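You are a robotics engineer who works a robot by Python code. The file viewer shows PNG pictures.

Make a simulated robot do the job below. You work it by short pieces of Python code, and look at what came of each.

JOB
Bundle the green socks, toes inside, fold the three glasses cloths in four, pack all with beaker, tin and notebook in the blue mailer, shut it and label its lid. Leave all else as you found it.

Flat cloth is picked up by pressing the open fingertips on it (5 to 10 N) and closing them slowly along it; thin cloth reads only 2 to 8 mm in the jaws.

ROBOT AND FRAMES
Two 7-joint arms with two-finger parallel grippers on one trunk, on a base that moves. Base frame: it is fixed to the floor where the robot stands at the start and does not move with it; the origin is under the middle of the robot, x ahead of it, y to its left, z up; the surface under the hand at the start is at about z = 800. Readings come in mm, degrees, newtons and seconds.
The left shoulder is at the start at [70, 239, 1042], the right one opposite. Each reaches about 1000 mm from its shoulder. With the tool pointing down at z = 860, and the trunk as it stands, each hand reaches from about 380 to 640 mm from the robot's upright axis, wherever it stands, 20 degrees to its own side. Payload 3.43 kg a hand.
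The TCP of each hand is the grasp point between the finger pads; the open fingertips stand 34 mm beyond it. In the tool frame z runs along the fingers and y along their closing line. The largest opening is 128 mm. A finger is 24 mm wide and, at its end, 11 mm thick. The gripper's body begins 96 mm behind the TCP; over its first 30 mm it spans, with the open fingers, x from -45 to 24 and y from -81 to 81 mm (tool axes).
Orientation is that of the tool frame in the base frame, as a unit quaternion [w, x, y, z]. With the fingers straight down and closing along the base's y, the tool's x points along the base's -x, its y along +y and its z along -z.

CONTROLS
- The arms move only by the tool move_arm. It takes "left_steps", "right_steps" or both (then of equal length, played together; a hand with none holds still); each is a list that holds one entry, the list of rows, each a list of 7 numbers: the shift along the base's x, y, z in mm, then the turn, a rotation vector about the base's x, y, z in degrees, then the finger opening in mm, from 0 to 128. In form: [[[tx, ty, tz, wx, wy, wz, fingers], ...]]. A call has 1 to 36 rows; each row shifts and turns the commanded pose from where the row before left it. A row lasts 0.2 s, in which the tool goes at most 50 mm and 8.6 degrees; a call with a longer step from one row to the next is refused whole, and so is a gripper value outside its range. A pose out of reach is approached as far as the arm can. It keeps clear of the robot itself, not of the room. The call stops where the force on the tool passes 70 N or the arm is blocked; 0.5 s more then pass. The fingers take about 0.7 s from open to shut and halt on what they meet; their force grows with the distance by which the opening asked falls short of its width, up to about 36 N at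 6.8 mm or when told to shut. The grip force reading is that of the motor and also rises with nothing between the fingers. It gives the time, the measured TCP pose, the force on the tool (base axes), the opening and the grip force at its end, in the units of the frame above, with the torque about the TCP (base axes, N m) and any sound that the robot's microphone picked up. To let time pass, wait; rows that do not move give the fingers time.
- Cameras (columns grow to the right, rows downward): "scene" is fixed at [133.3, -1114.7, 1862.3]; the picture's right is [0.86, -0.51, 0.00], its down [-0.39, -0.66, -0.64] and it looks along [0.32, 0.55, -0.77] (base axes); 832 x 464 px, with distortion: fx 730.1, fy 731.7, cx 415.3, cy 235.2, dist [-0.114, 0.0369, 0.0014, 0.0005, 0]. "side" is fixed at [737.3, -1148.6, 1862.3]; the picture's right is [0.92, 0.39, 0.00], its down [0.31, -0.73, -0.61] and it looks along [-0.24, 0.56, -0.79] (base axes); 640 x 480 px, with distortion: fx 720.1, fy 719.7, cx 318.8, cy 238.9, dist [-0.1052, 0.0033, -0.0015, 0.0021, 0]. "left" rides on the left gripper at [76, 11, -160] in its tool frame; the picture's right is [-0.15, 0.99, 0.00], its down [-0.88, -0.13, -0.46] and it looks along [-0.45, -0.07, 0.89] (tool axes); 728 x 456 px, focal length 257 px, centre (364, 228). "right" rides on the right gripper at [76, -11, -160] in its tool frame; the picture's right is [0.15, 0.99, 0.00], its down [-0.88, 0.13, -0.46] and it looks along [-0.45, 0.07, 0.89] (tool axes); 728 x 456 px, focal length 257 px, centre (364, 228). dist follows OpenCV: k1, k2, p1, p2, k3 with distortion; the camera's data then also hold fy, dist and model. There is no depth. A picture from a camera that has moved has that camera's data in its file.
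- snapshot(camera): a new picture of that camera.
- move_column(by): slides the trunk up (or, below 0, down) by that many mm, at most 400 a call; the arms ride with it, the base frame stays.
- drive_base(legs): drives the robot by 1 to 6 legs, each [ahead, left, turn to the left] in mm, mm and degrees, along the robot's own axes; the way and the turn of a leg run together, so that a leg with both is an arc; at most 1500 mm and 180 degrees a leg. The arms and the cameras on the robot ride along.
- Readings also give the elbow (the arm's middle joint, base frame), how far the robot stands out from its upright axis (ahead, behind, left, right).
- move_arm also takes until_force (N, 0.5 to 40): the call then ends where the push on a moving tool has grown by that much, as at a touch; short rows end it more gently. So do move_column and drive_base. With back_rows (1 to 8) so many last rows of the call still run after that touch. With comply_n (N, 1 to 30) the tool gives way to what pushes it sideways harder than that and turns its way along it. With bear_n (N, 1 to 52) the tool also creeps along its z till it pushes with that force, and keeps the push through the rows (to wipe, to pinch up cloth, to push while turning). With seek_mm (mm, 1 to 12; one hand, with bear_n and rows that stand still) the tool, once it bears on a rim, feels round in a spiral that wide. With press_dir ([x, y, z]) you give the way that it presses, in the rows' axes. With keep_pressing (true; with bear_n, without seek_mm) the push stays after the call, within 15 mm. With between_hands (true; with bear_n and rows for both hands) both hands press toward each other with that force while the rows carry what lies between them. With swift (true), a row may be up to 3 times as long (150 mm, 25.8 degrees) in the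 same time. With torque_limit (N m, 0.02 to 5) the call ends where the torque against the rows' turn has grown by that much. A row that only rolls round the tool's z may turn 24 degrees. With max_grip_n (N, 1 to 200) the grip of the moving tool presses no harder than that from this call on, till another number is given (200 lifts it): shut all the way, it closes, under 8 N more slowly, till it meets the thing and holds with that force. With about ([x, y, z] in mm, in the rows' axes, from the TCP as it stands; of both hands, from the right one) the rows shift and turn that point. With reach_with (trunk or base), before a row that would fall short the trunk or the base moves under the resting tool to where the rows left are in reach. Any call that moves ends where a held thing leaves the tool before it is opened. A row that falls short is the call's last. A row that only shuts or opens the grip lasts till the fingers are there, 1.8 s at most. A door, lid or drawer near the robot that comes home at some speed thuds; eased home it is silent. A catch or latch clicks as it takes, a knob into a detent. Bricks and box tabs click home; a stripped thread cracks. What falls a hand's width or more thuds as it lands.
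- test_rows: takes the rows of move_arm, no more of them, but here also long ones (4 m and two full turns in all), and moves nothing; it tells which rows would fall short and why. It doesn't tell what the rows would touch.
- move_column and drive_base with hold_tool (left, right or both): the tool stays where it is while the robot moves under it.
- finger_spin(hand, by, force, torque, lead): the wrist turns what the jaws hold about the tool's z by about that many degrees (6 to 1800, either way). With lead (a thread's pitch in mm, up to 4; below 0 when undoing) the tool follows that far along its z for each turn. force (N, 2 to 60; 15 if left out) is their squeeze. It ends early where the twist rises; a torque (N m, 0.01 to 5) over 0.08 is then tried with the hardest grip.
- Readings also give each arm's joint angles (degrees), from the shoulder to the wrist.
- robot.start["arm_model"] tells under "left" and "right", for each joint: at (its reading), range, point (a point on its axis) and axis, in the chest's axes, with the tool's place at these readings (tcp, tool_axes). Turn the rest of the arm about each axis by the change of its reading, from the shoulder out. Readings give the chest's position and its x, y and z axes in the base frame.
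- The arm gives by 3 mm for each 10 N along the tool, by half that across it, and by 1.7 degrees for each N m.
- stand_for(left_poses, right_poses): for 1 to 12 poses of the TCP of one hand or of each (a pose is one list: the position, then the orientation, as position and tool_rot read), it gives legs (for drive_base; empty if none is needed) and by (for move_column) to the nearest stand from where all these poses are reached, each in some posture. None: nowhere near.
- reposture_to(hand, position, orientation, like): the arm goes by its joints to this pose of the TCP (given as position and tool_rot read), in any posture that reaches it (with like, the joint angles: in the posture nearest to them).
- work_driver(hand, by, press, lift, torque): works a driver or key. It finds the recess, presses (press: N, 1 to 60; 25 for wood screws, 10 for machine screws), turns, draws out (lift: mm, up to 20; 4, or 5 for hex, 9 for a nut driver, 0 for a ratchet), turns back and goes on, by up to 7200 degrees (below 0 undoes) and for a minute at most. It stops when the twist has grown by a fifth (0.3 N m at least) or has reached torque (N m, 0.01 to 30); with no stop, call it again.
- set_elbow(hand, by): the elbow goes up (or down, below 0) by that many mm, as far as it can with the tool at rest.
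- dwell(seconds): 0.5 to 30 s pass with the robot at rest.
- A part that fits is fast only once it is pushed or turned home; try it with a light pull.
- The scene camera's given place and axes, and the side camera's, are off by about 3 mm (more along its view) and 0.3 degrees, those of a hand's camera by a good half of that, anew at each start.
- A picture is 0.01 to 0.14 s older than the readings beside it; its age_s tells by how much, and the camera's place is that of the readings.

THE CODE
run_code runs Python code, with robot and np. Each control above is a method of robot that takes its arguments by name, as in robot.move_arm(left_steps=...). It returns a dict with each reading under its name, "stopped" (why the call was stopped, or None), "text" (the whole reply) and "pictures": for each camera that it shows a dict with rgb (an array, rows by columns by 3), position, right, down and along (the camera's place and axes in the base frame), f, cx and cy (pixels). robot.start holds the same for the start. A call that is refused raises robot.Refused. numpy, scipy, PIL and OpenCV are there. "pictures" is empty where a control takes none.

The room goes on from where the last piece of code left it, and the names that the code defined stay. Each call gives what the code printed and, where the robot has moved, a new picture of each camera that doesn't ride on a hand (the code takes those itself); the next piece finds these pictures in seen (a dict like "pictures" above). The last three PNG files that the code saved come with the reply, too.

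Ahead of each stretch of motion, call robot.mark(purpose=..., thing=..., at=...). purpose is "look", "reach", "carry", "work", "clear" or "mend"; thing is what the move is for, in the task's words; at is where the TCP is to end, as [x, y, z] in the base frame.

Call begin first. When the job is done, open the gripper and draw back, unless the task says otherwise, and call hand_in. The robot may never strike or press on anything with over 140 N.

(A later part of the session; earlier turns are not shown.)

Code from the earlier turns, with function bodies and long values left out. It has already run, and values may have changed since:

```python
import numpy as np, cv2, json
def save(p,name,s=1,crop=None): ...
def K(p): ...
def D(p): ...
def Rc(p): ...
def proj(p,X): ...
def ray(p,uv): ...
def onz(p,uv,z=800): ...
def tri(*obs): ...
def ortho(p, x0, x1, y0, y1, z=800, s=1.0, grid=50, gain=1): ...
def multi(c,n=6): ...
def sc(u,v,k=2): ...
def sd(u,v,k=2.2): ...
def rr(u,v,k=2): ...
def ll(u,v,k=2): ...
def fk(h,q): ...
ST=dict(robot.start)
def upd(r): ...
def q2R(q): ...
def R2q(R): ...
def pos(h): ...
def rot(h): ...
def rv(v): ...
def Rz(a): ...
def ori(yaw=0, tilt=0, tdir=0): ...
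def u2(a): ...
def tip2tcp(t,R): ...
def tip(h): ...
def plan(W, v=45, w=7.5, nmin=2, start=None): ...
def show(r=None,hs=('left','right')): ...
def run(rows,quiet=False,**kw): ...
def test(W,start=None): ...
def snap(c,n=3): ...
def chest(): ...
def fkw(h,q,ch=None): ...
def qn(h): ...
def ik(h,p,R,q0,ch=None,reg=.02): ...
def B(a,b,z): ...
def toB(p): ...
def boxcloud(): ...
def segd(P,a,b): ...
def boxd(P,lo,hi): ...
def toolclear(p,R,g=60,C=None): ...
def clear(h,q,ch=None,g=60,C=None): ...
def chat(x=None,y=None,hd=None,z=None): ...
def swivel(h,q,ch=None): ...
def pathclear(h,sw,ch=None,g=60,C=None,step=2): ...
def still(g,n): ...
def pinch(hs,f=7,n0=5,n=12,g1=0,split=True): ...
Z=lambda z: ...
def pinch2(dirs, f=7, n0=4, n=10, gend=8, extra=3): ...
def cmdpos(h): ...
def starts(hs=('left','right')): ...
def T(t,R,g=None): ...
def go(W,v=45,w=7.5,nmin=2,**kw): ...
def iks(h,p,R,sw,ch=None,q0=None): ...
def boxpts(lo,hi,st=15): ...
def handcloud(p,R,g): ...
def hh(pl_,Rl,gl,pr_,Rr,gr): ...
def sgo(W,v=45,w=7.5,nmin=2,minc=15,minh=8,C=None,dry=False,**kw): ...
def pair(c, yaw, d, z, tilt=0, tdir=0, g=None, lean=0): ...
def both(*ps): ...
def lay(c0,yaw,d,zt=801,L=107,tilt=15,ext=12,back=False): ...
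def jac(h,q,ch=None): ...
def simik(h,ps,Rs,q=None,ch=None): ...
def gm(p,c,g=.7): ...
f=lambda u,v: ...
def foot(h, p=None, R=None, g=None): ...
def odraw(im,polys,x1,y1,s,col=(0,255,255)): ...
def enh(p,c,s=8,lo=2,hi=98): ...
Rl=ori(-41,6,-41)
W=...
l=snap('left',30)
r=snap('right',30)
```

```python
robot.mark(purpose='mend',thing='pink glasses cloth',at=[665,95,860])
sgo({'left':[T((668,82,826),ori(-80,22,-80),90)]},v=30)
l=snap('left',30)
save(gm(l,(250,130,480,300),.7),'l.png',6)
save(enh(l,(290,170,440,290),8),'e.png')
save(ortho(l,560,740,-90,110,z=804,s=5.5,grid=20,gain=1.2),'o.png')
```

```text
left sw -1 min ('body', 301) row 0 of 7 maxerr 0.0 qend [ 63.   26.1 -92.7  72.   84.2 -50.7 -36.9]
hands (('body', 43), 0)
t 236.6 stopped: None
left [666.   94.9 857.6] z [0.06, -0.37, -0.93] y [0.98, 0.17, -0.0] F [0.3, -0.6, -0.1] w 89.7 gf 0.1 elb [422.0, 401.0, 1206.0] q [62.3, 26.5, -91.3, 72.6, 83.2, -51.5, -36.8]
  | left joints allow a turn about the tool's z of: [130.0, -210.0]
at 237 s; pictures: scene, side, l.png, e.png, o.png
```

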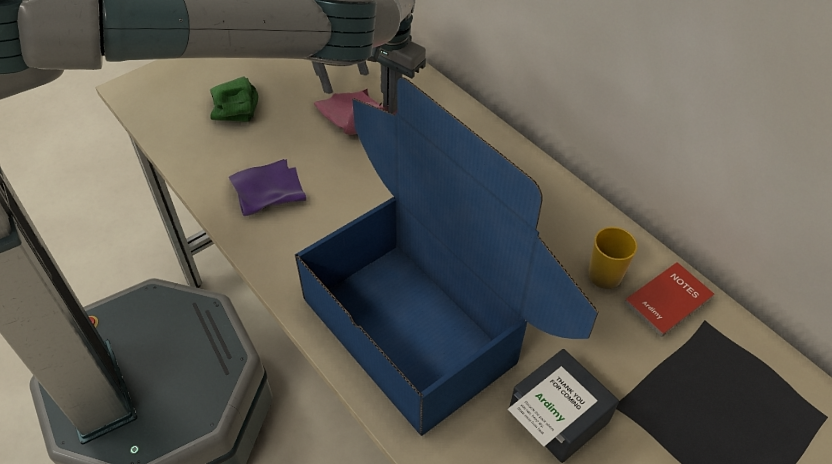

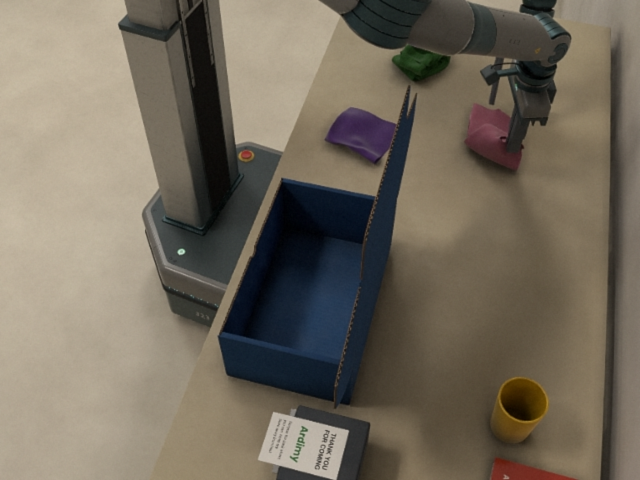

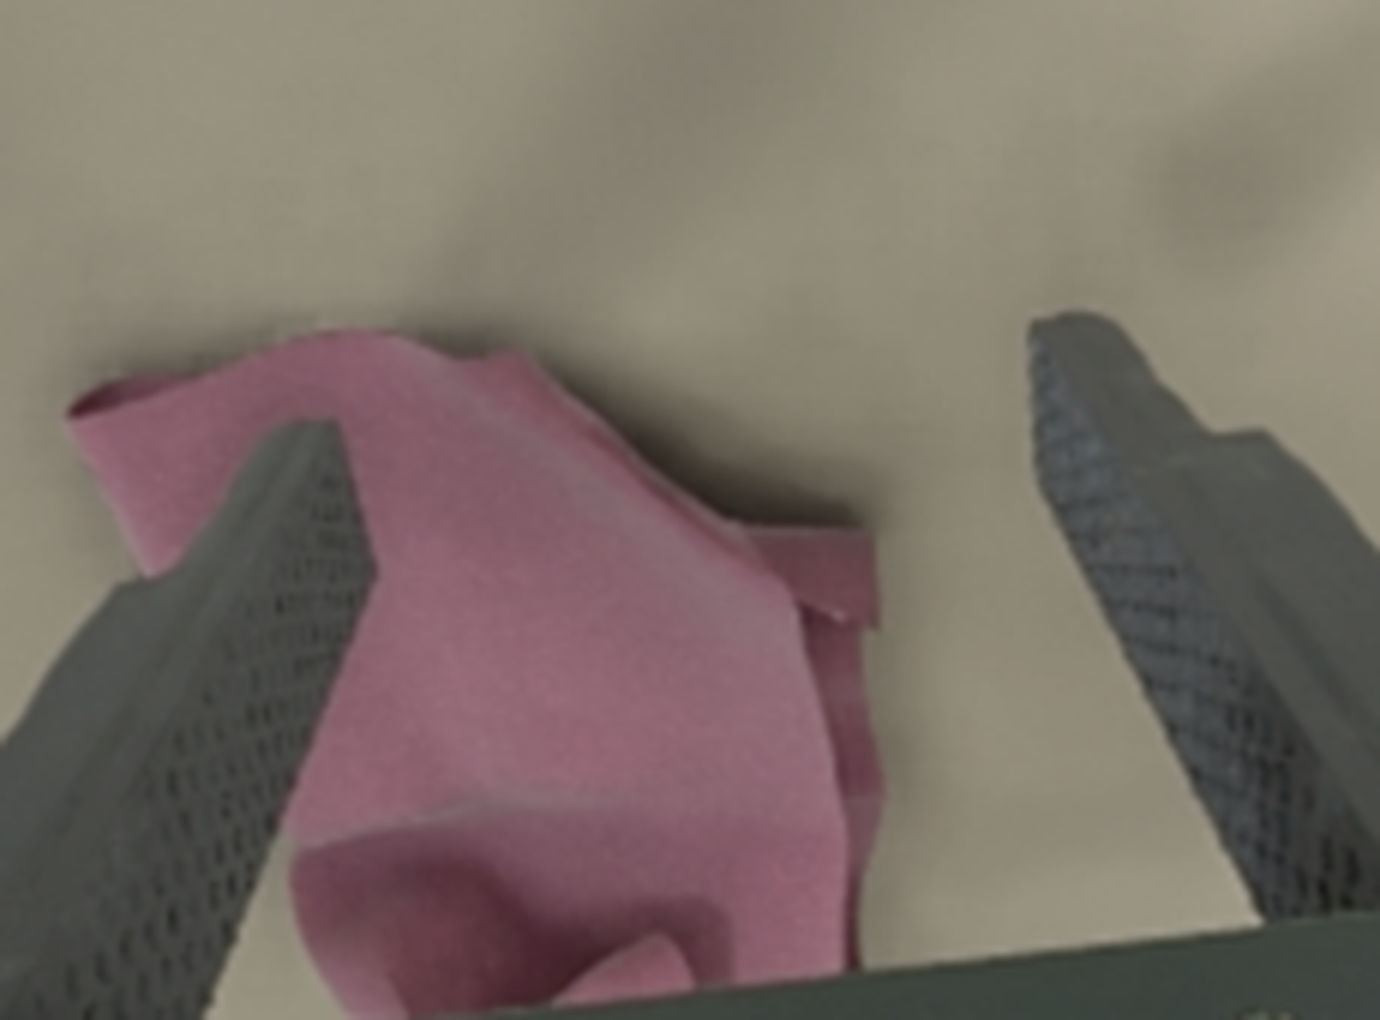

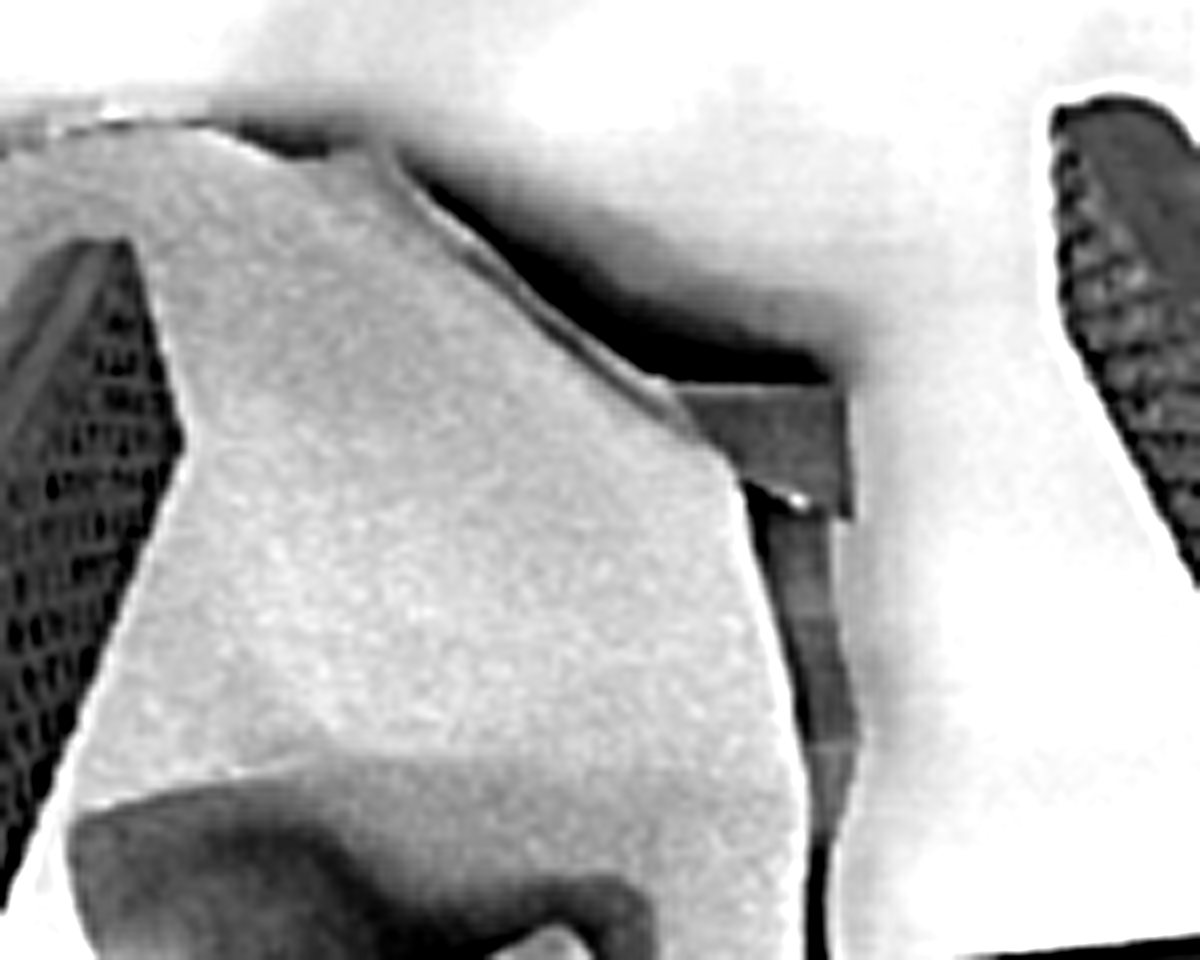

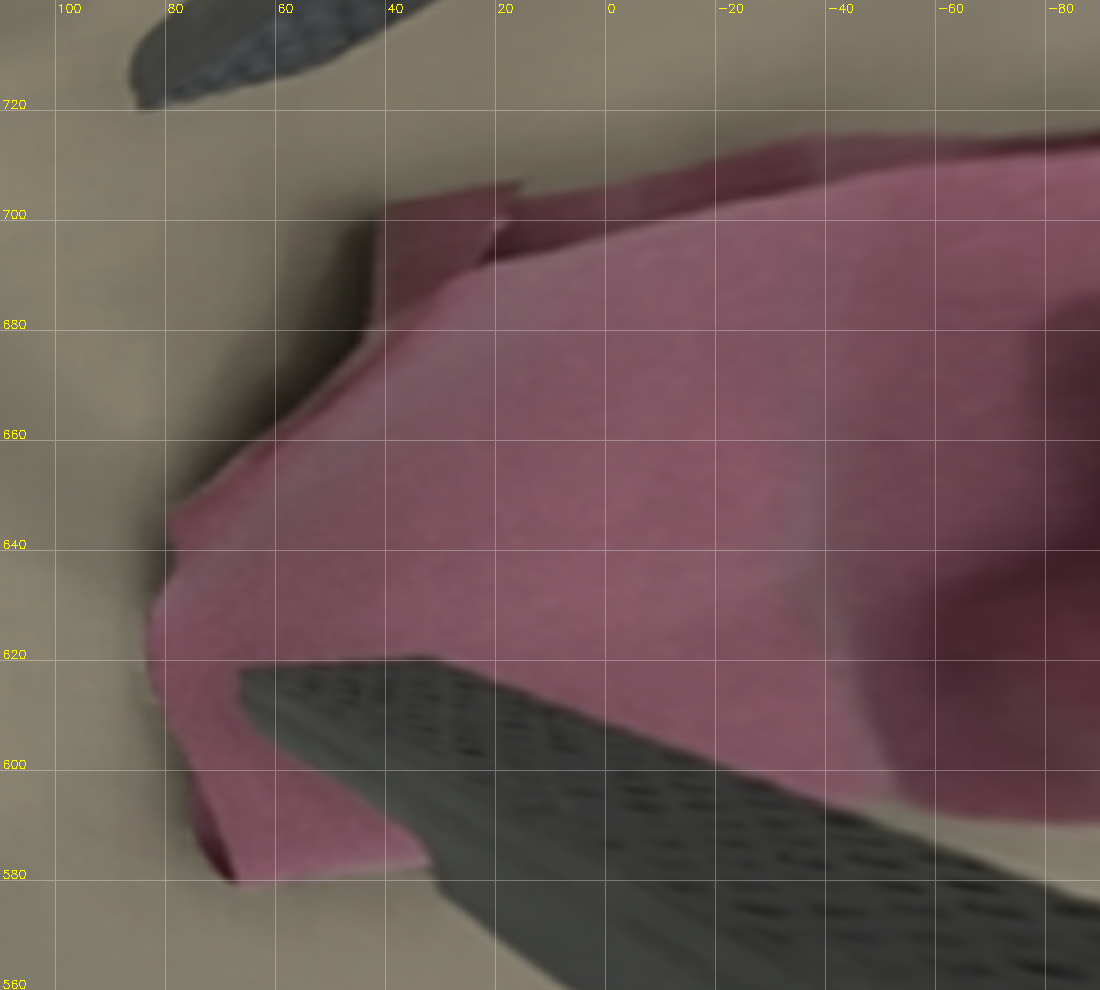

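```python
robot.mark(purpose='mend',thing='pink glasses cloth',at=[682,52,840])
Rl=ori(-30,14,-120)
W={'left':[T((680,62,838),ori(-48,16,-105),56),T((678,47,809),Rl,44)]}
sgo(W,v=25)
l=snap('left',16); r=snap('right',16)
save(gm(l,(250,130,480,300),.7),'l.png',6)
save(gm(r,(330,100,600,300),.8),'r.png',5)
```

```text
left sw -2 min ('body', 294) row 8 of 9 maxerr 0.0 qend [ 64.8  10.  -93.9  47.9  91.1 -65.5   5.5]
hands (('body', 0), 8)
Traceback (most recent call last):
  File "code81", line 4, in <module>
    sgo(W,v=25)
    ~~~^^^^^^^^
  File "code31", line 32, in sgo
    if not ok: raise RuntimeError('not run')
               ^^^^^^^^^^^^^^^^^^^^^^^^^^^^^
RuntimeError: not run
at 237 s; pictures: scene, side
```

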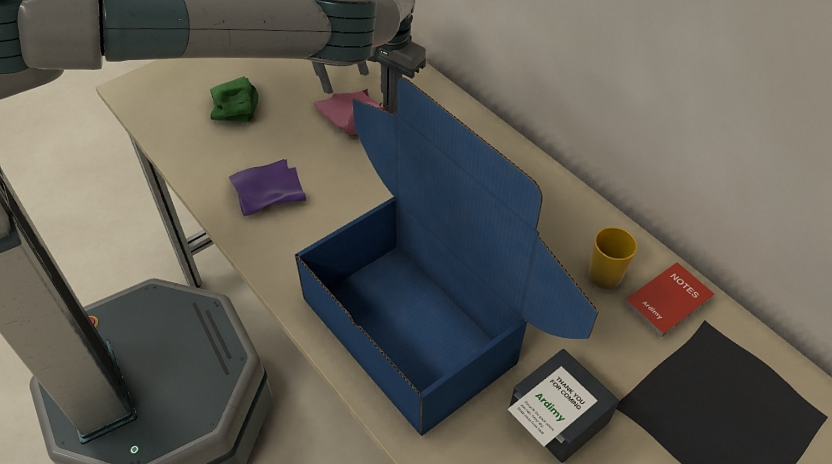

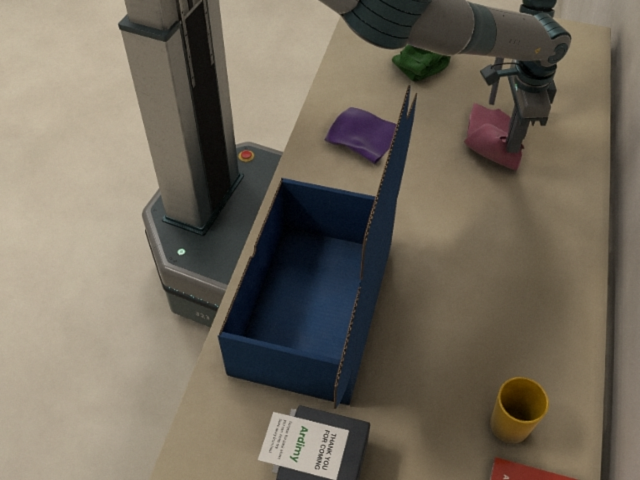

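```python
for ry,rt in ((25,3),(25,12),(50,6),(50,14),(70,8)):
    Rr2=ori(ry,rt,98);pr=tip2tcp(np.array((692,-78,858.)),Rr2)
    q,e=iks('right',pr,Rr2,10,None,qn('right'));print(ry,rt,clear('right',q),end=' :: ')
    for Rl in (ori(-30,14,-120),ori(-38,18,-100),ori(-40,22,-90)):
        print([hh(tip2tcp(np.array(tl,float),Rl),Rl,40,pr,Rr2,0)[1] for tl in ((678,47,807),(678,47,860),(660,25,820))],end=' ')
    print()
```

```text
25 3 ('fore', 31) :: [0, 0, 0] [10, 3, 0] [28, 18, 10] 
25 12 ('fore', 6) :: [9, 0, 0] [34, 24, 18] [50, 40, 33] 
50 6 ('fore', 23) :: [15, 5, 0] [18, 9, 0] [25, 15, 13] 
50 14 ('fore', 0) :: [32, 20, 4] [36, 23, 13] [47, 34, 30] 
70 8 ('fore', 17) :: [36, 28, 7] [43, 35, 15] [51, 43, 21]
at 237 s; pictures: none, as the robot has not moved
```

```python
Rl=ori(-40,20,-90)
p_,R_2,g_=T((677,46,813),Rl,44);print([np.round(f,1) for f in foot('left',p_,Rl,44)])
W={'left':[T((678,60,840),ori(-55,21,-86),56),(p_,Rl,44)]}
sgo(W,v=25)
l=snap('left',16); r=snap('right',16)
save(gm(l,(250,130,480,300),.7),'l.png',6)
save(gm(r,(330,100,600,300),.8),'r.png',5)
```

```text
[array([[700.3,  54.6, 809.9],
       [681.9,  69.1, 804.6],
       [689. ,  77. , 801.7],
       [707.4,  62.5, 807. ]]), array([[672.1,  22.9, 821.4],
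       [653.7,  37.4, 816.1],
       [646.6,  29.5, 819. ],
       [665. ,  15. , 824.3]])]
left sw -2 min ('body', 293) row 7 of 7 maxerr 0.0 qend [ 63.2  18.2 -93.1  61.3  88.6 -54.4  -0.7]
hands (('body', 21), 7)
t 238.5 stopped: None
left [676.3  56.9 845.3] z [0.0, -0.34, -0.94] y [0.64, 0.72, -0.26] F [-0.1, 0.0, -1.2] w 45.6 gf 0.2 elb [437.0, 348.0, 1195.0] q [61.9, 19.0, -89.8, 62.9, 85.6, -56.1, 0.2]
  | left joints allow a turn about the tool's z of: [170.0, -170.0]
at 239 s; pictures: scene, side, l.png, r.png
```

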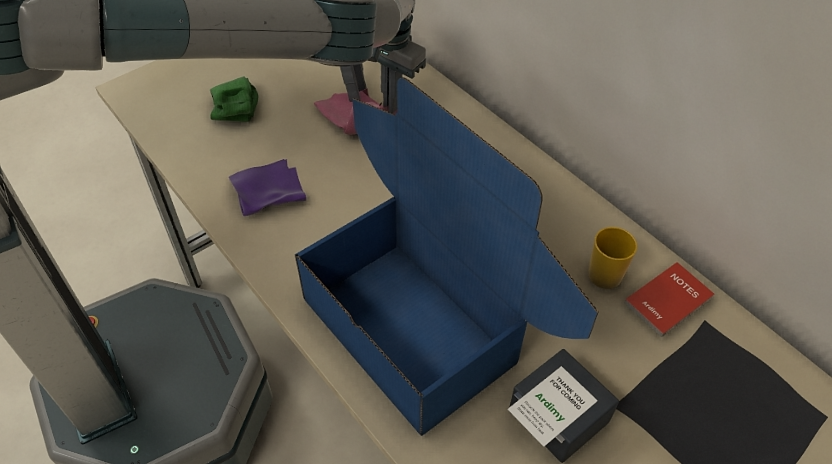

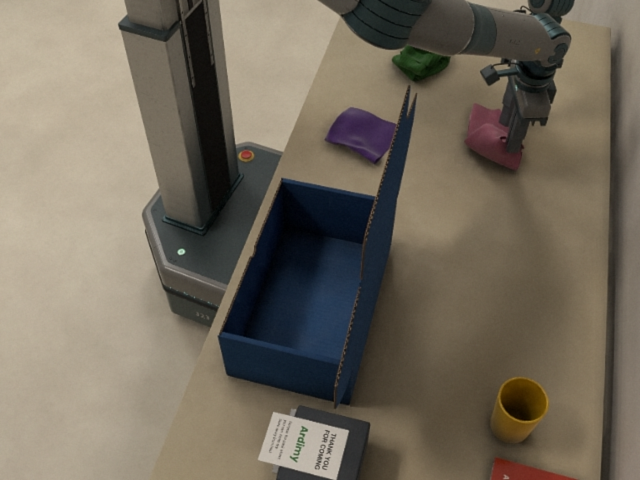

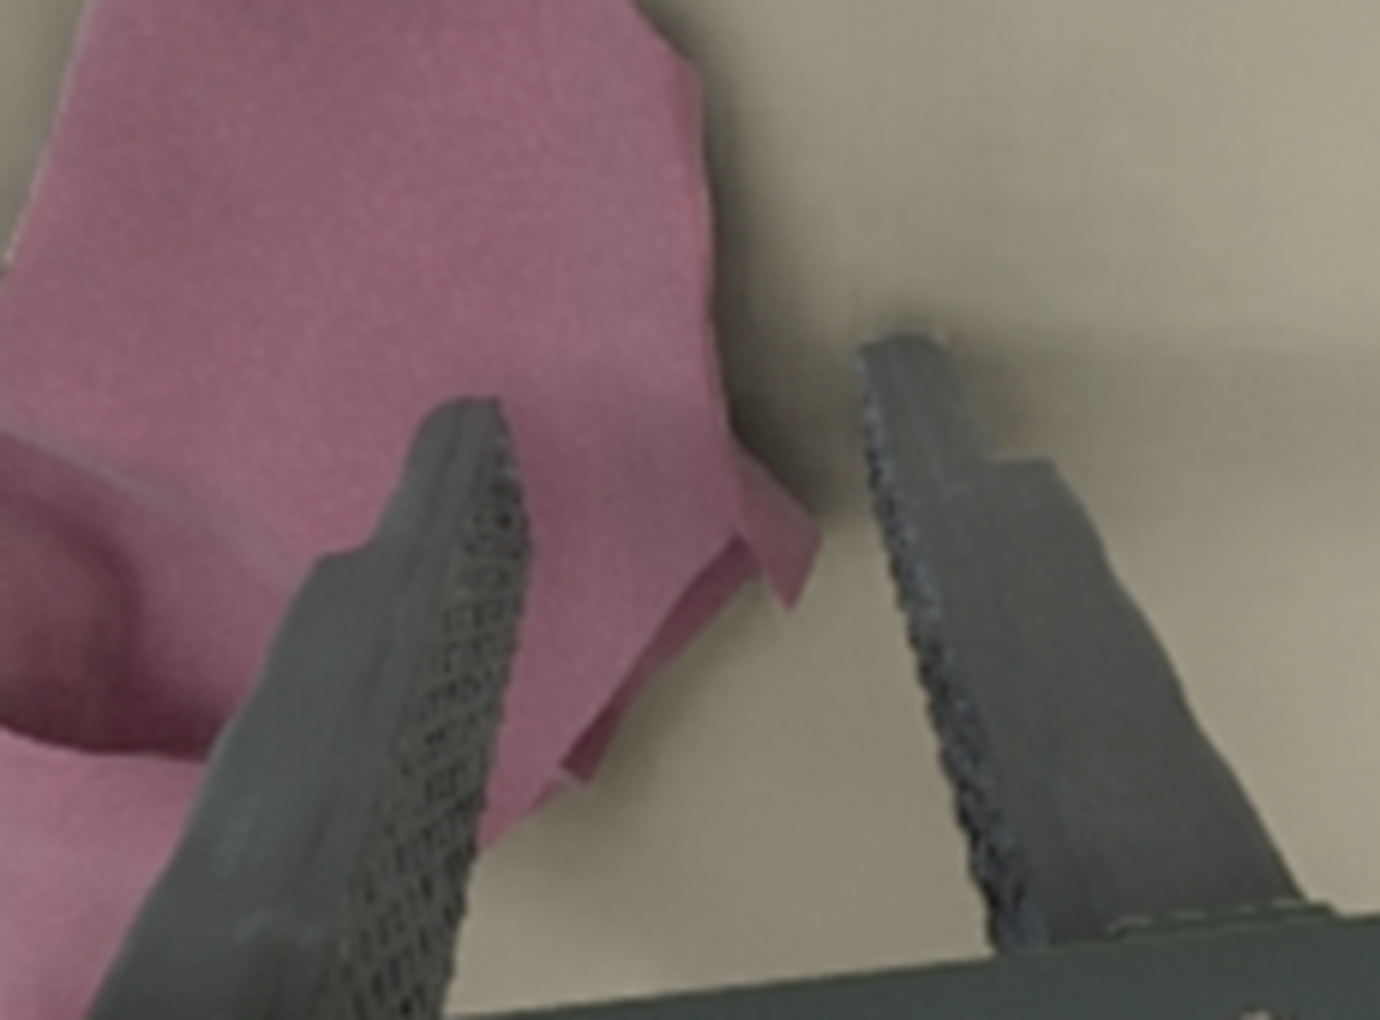

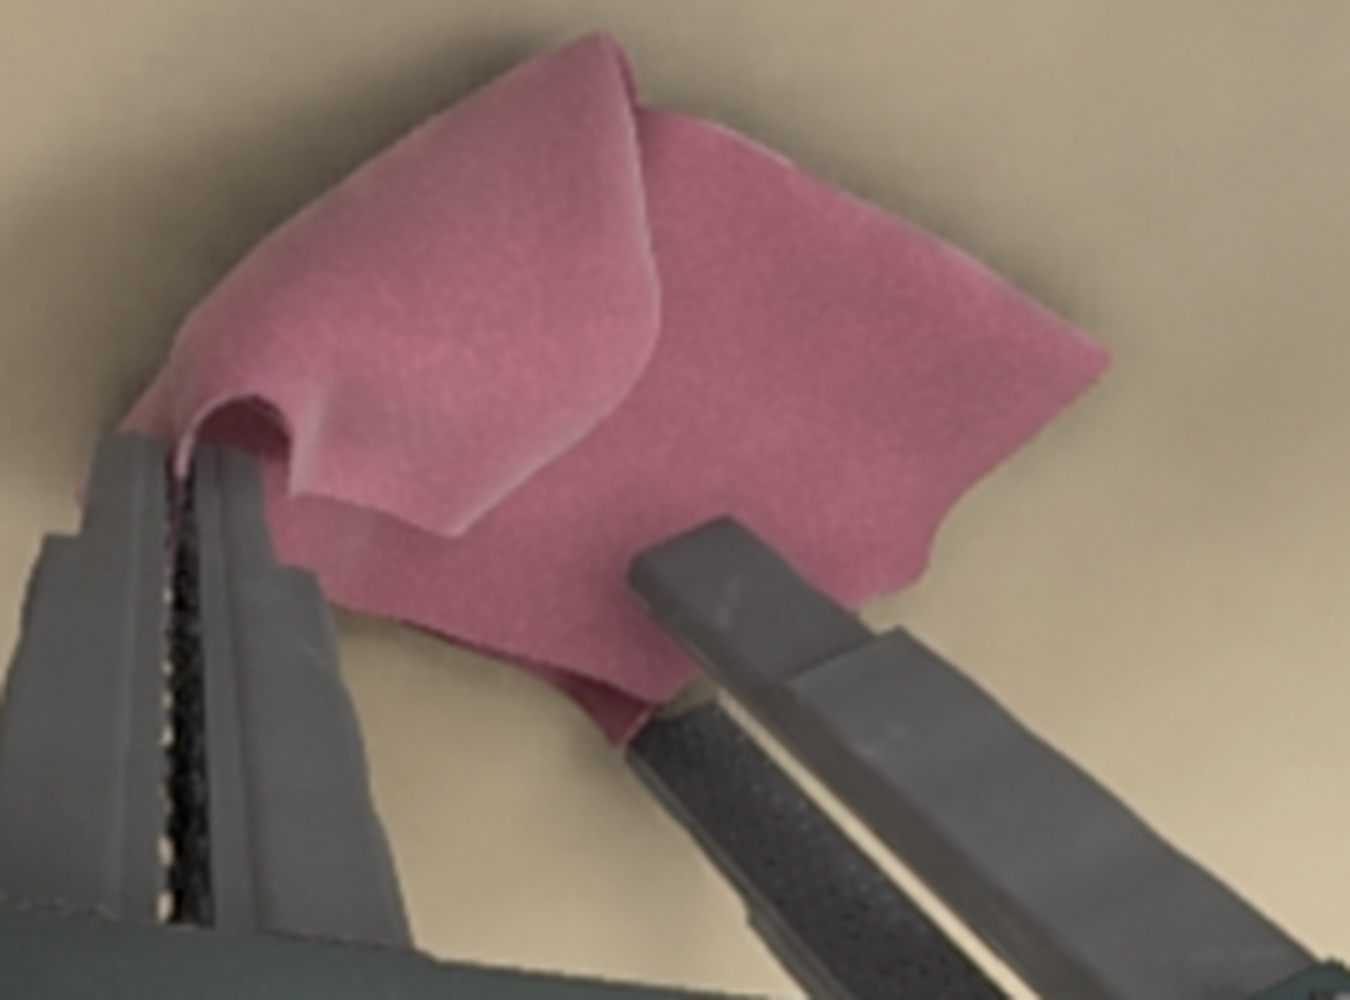

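```python
robot.mark(purpose='mend',thing='pink glasses cloth',at=[682,70,885])
gs=[36,28,20,12,6,0,0]
rows={'left':[[-.2,-.2,dz,0,0,0,float(g)] for g,dz in zip(gs,(-1.4,-1.3,-1.2,-1.2,-.7,0,0))]}
r=run(rows)
if ST['left_gripper_width']>1:
    sgo({'left':[T((679,55,850),ori(-40,20,-90),0)]},v=20)
l=snap('left',16); r=snap('right',16)
save(gm(l,(250,130,480,300),.7),'l.png',6)
save(gm(r,(330,100,600,300),.8),'r.png',5)
```

```text
t 240.1 stopped: None
left [675.5  56.3 840.2] z [0.0, -0.34, -0.94] y [0.64, 0.72, -0.26] F [-0.1, -0.6, 1.3] w 2.5 gf 36.4 elb [436.0, 345.0, 1192.0] q [61.5, 18.6, -89.9, 62.3, 85.2, -55.9, 0.1]
  | left joints allow a turn about the tool's z of: [170.0, -170.0]
left sw -5 min ('body', 292) row 0 of 4 maxerr 0.0 qend [ 64.2  21.1 -88.9  66.7  85.9 -59.    2. ]
hands (('body', 18), 2)
t 241.4 stopped: None
left [678.8  65.8 881. ] z [-0.0, -0.35, -0.94] y [0.64, 0.72, -0.27] F [-0.5, -0.5, -0.7] w 2.5 gf 36.2 elb [439.0, 367.0, 1212.0] q [64.1, 21.6, -88.6, 67.7, 85.5, -59.0, 2.5]
  | left joints allow a turn about the tool's z of: [170.0, -170.0]
at 241 s; pictures: scene, side, l.png, r.png
```

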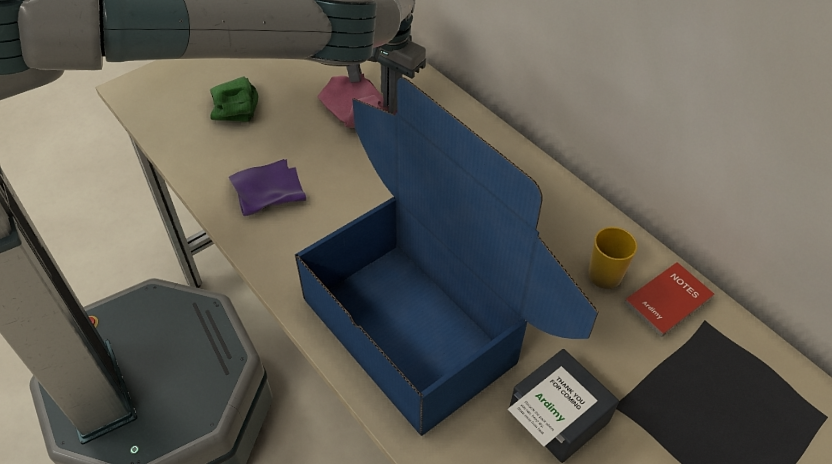

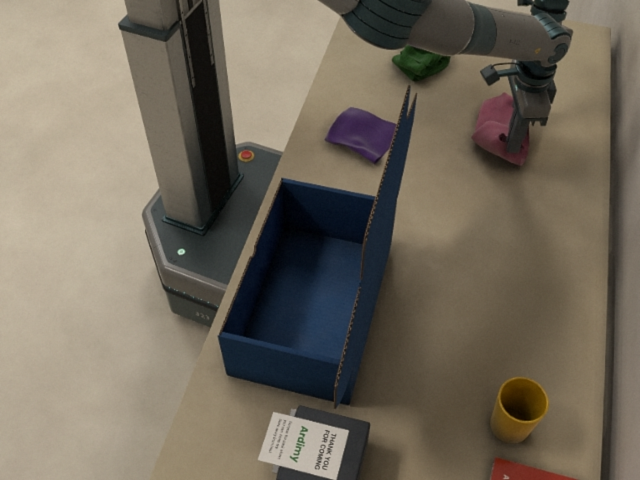

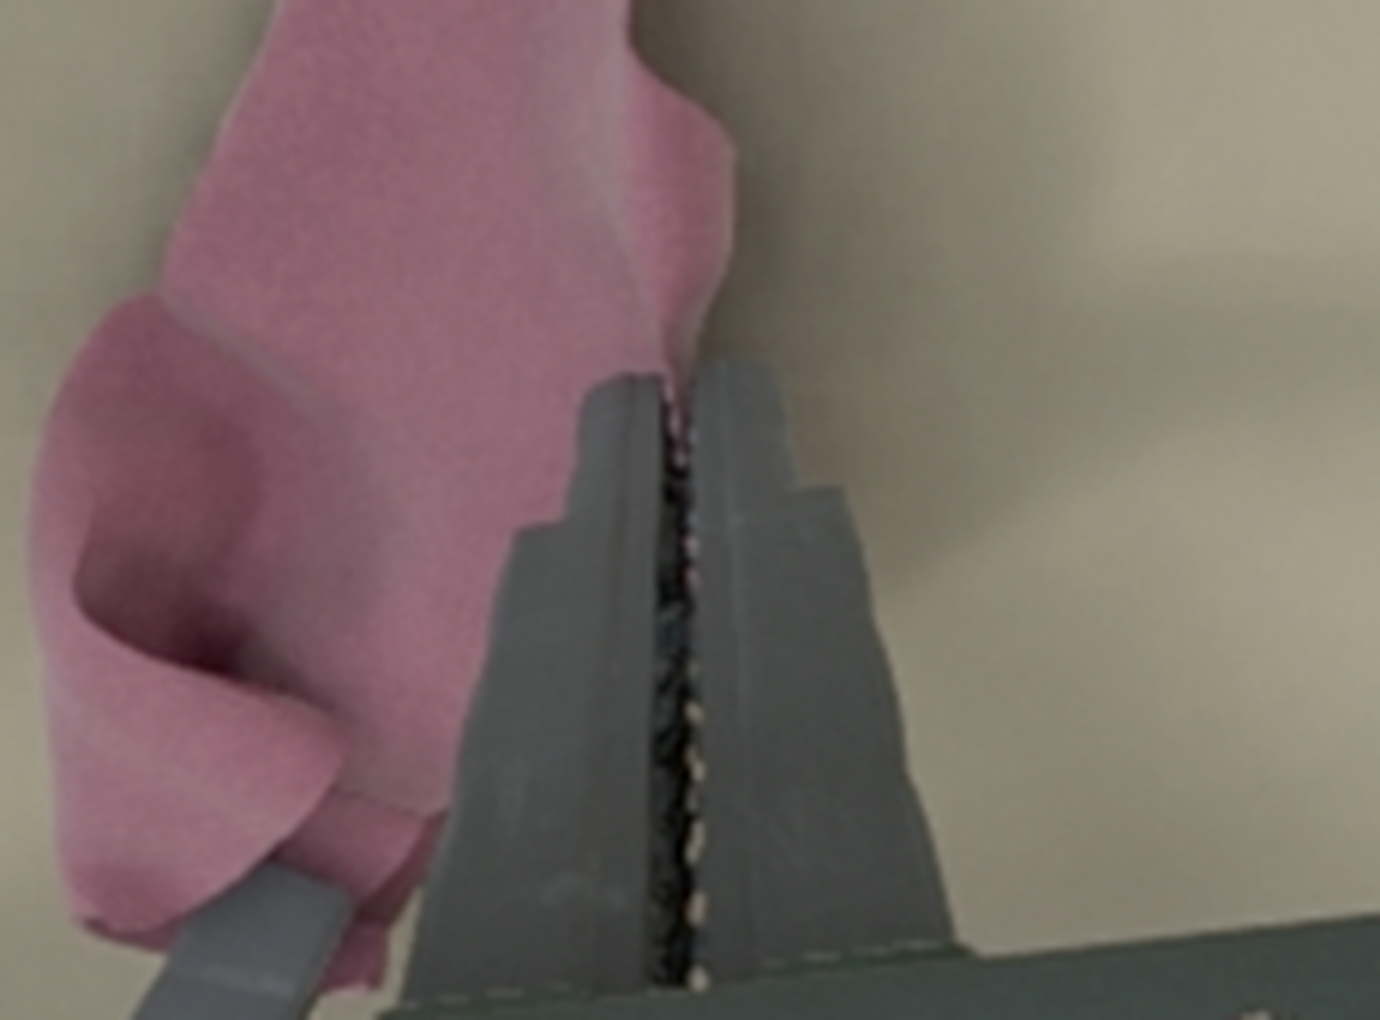

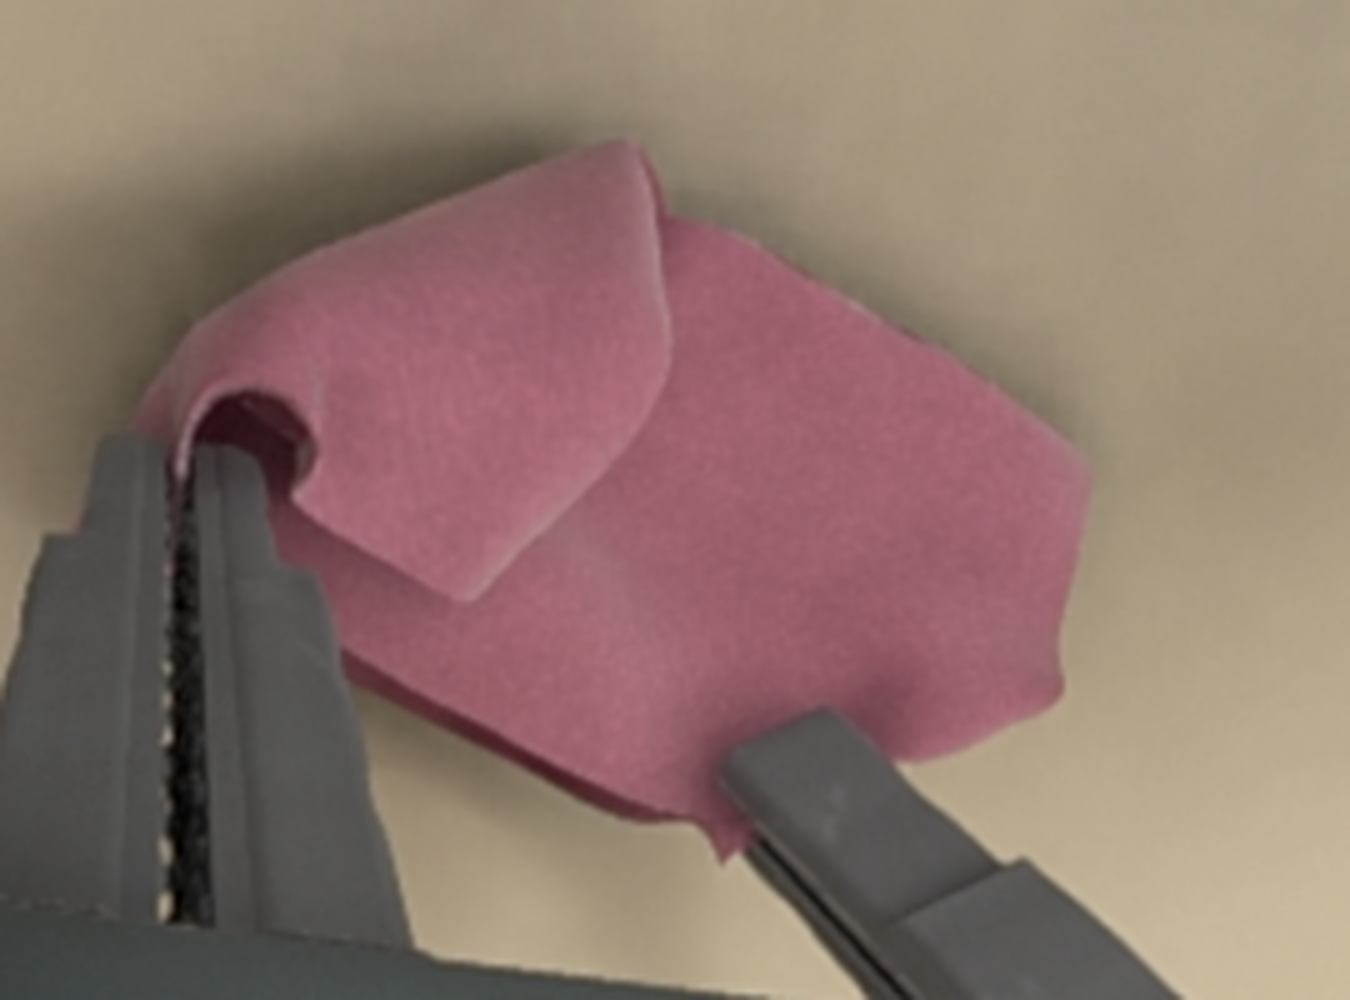

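```python
robot.mark(purpose='mend',thing='pink glasses cloth',at=[679,110,884])
W={'left':[T((679,85,852),ori(-36,13,-90),0),T((679,115,852),ori(-32,3,-90),0)]}
sgo(W,v=10,w=4,dry=True)
r=go(W,v=10,w=4,until_force=3)
show(None,['right']);print(tip('left'),tip('right'))
l=snap('left',16); r=snap('right',16)
save(gm(l,(220,100,480,300),.7),'l.png',5)
save(gm(r,(330,100,640,320),.8),'r.png',4.5)
```

```text
left sw -5 min ('body', 299) row 0 of 7 maxerr 0.0 qend [ 65.7  20.1 -89.2  68.3  73.  -72.6  18. ]
hands (('body', 20), 0)
t 242.8 stopped: stopped in row 3 (left hand): the force on the tool changed by as much as was asked; the commanded pose now lies on the row's line, as far along as the tool got
left [678.9  76.8 883.1] z [0.0, -0.3, -0.96] y [0.62, 0.75, -0.23] F [-0.5, -1.6, 0.1] w 2.5 gf 36.0 elb [442.9, 370.0, 1221.0] q [65.6, 22.0, -90.8, 68.8, 84.2, -59.7, 6.4]
  | left joints allow a turn about the tool's z of: [180.0, -170.0]
  | stopped in row 3 (left hand): the force on the tool changed by as much as was asked; the commanded pose now lies on the row's line, as far along as the tool got
right [691.9 -78.6 892.1] z [-0.01, 0.06, -1.0] y [-0.41, 0.91, 0.06] F [0.3, 2.0, 0.1] w 2.5 gf 36.1 elb [477.0, -314.0, 1277.0] q [75.7, 14.2, -108.0, 63.7, 88.9, -62.1, 27.0]
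[679.   66.7 850.6] [691.7 -76.6 858.2]
at 243 s; pictures: scene, side, l.png, r.png
```

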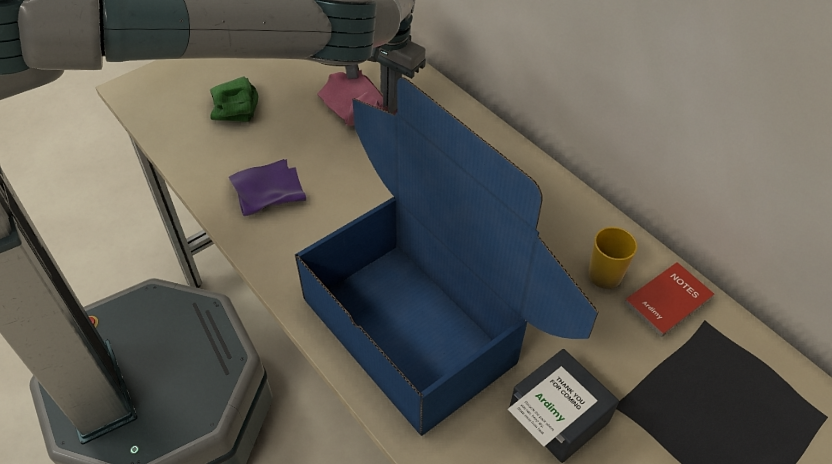

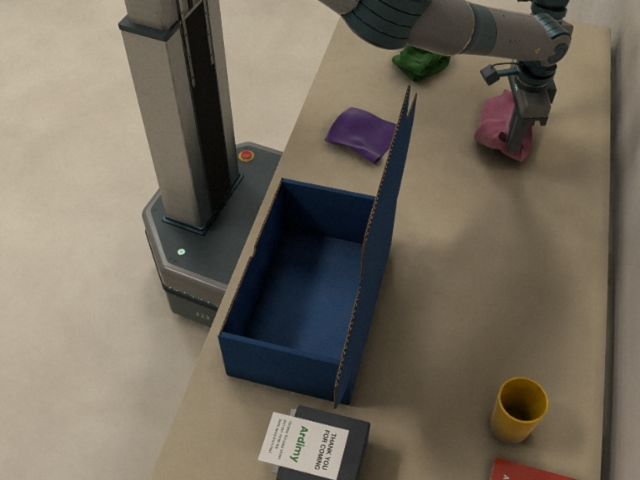

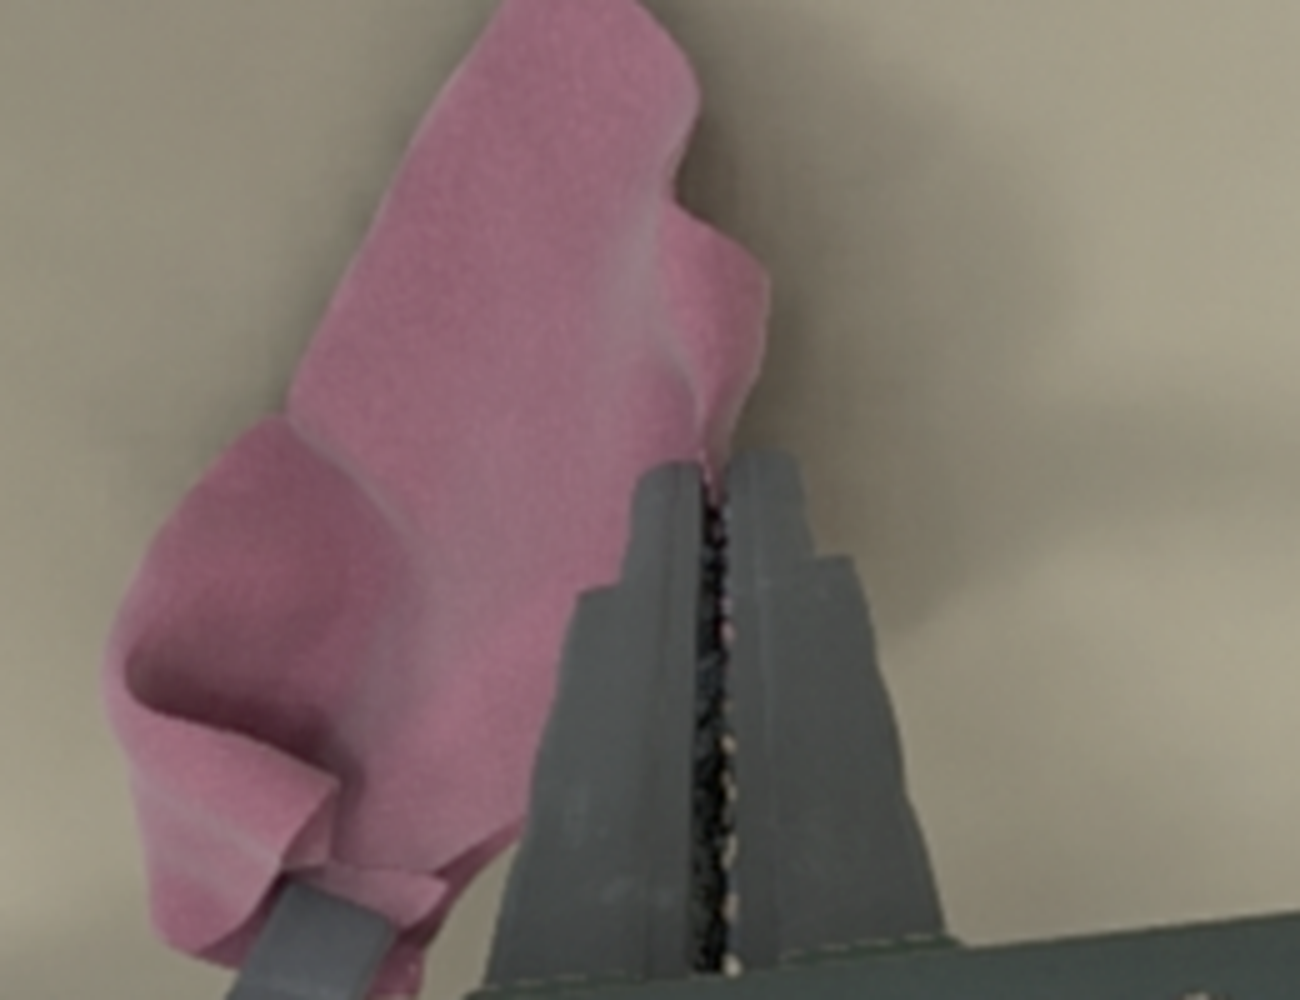

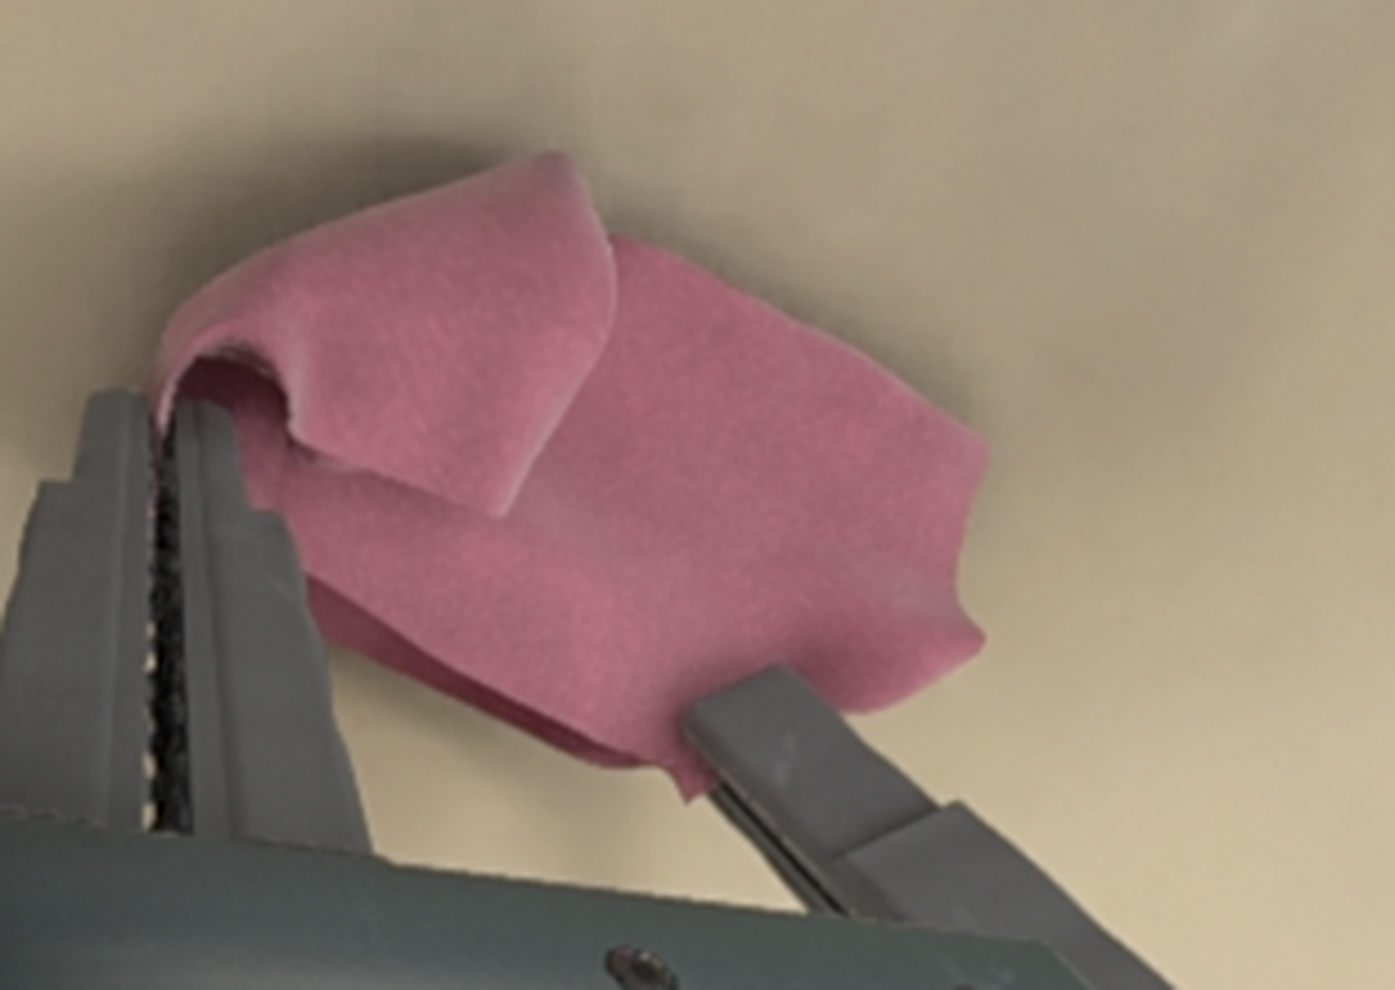

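```python
robot.mark(purpose='mend',thing='pink glasses cloth',at=[665,52,895])
W={'left':[T((682,60,860),ori(-58,18,-45),0),T((686,58,870),ori(-72,32,0),0),T((690,58,875),ori(-78,52,10),0)]}
ok=sgo(W,v=25,dry=True)
if ok:
    sgo(W,v=25)
    l=snap('left',16); r=snap('right',16); b=snap('side',16)
    save(gm(l,(220,60,480,300),.7),'l.png',4)
    save(gm(r,(330,100,640,320),.8),'r.png',4.5)
    save(gm(b,(455,70,565,175),.7),'b.png',9)
```

```text
left sw -3 min ('fore', 231) row 12 of 12 maxerr 0.0 qend [  59.4   16.2 -104.6   92.5    5.4  -82.7   20.8]
hands (('body', 20), 12)
left sw -3 min ('fore', 231) row 12 of 12 maxerr 0.0 qend [  59.4   16.2 -104.6   92.5    5.4  -82.7   20.8]
hands (('body', 20), 12)
t 246.2 stopped: None
left [663.9  53.3 896. ] z [0.78, 0.14, -0.61] y [0.59, 0.15, 0.79] F [1.3, -1.0, -0.6] w 2.5 gf 36.0 elb [452.0, 313.0, 1209.0] q [66.3, 13.9, -114.9, 93.0, 10.5, -82.3, 30.2]
  | left joints allow a turn about the tool's z of: [230.0, -220.0]
at 246 s; pictures: scene, side, l.png, r.png, b.png
```

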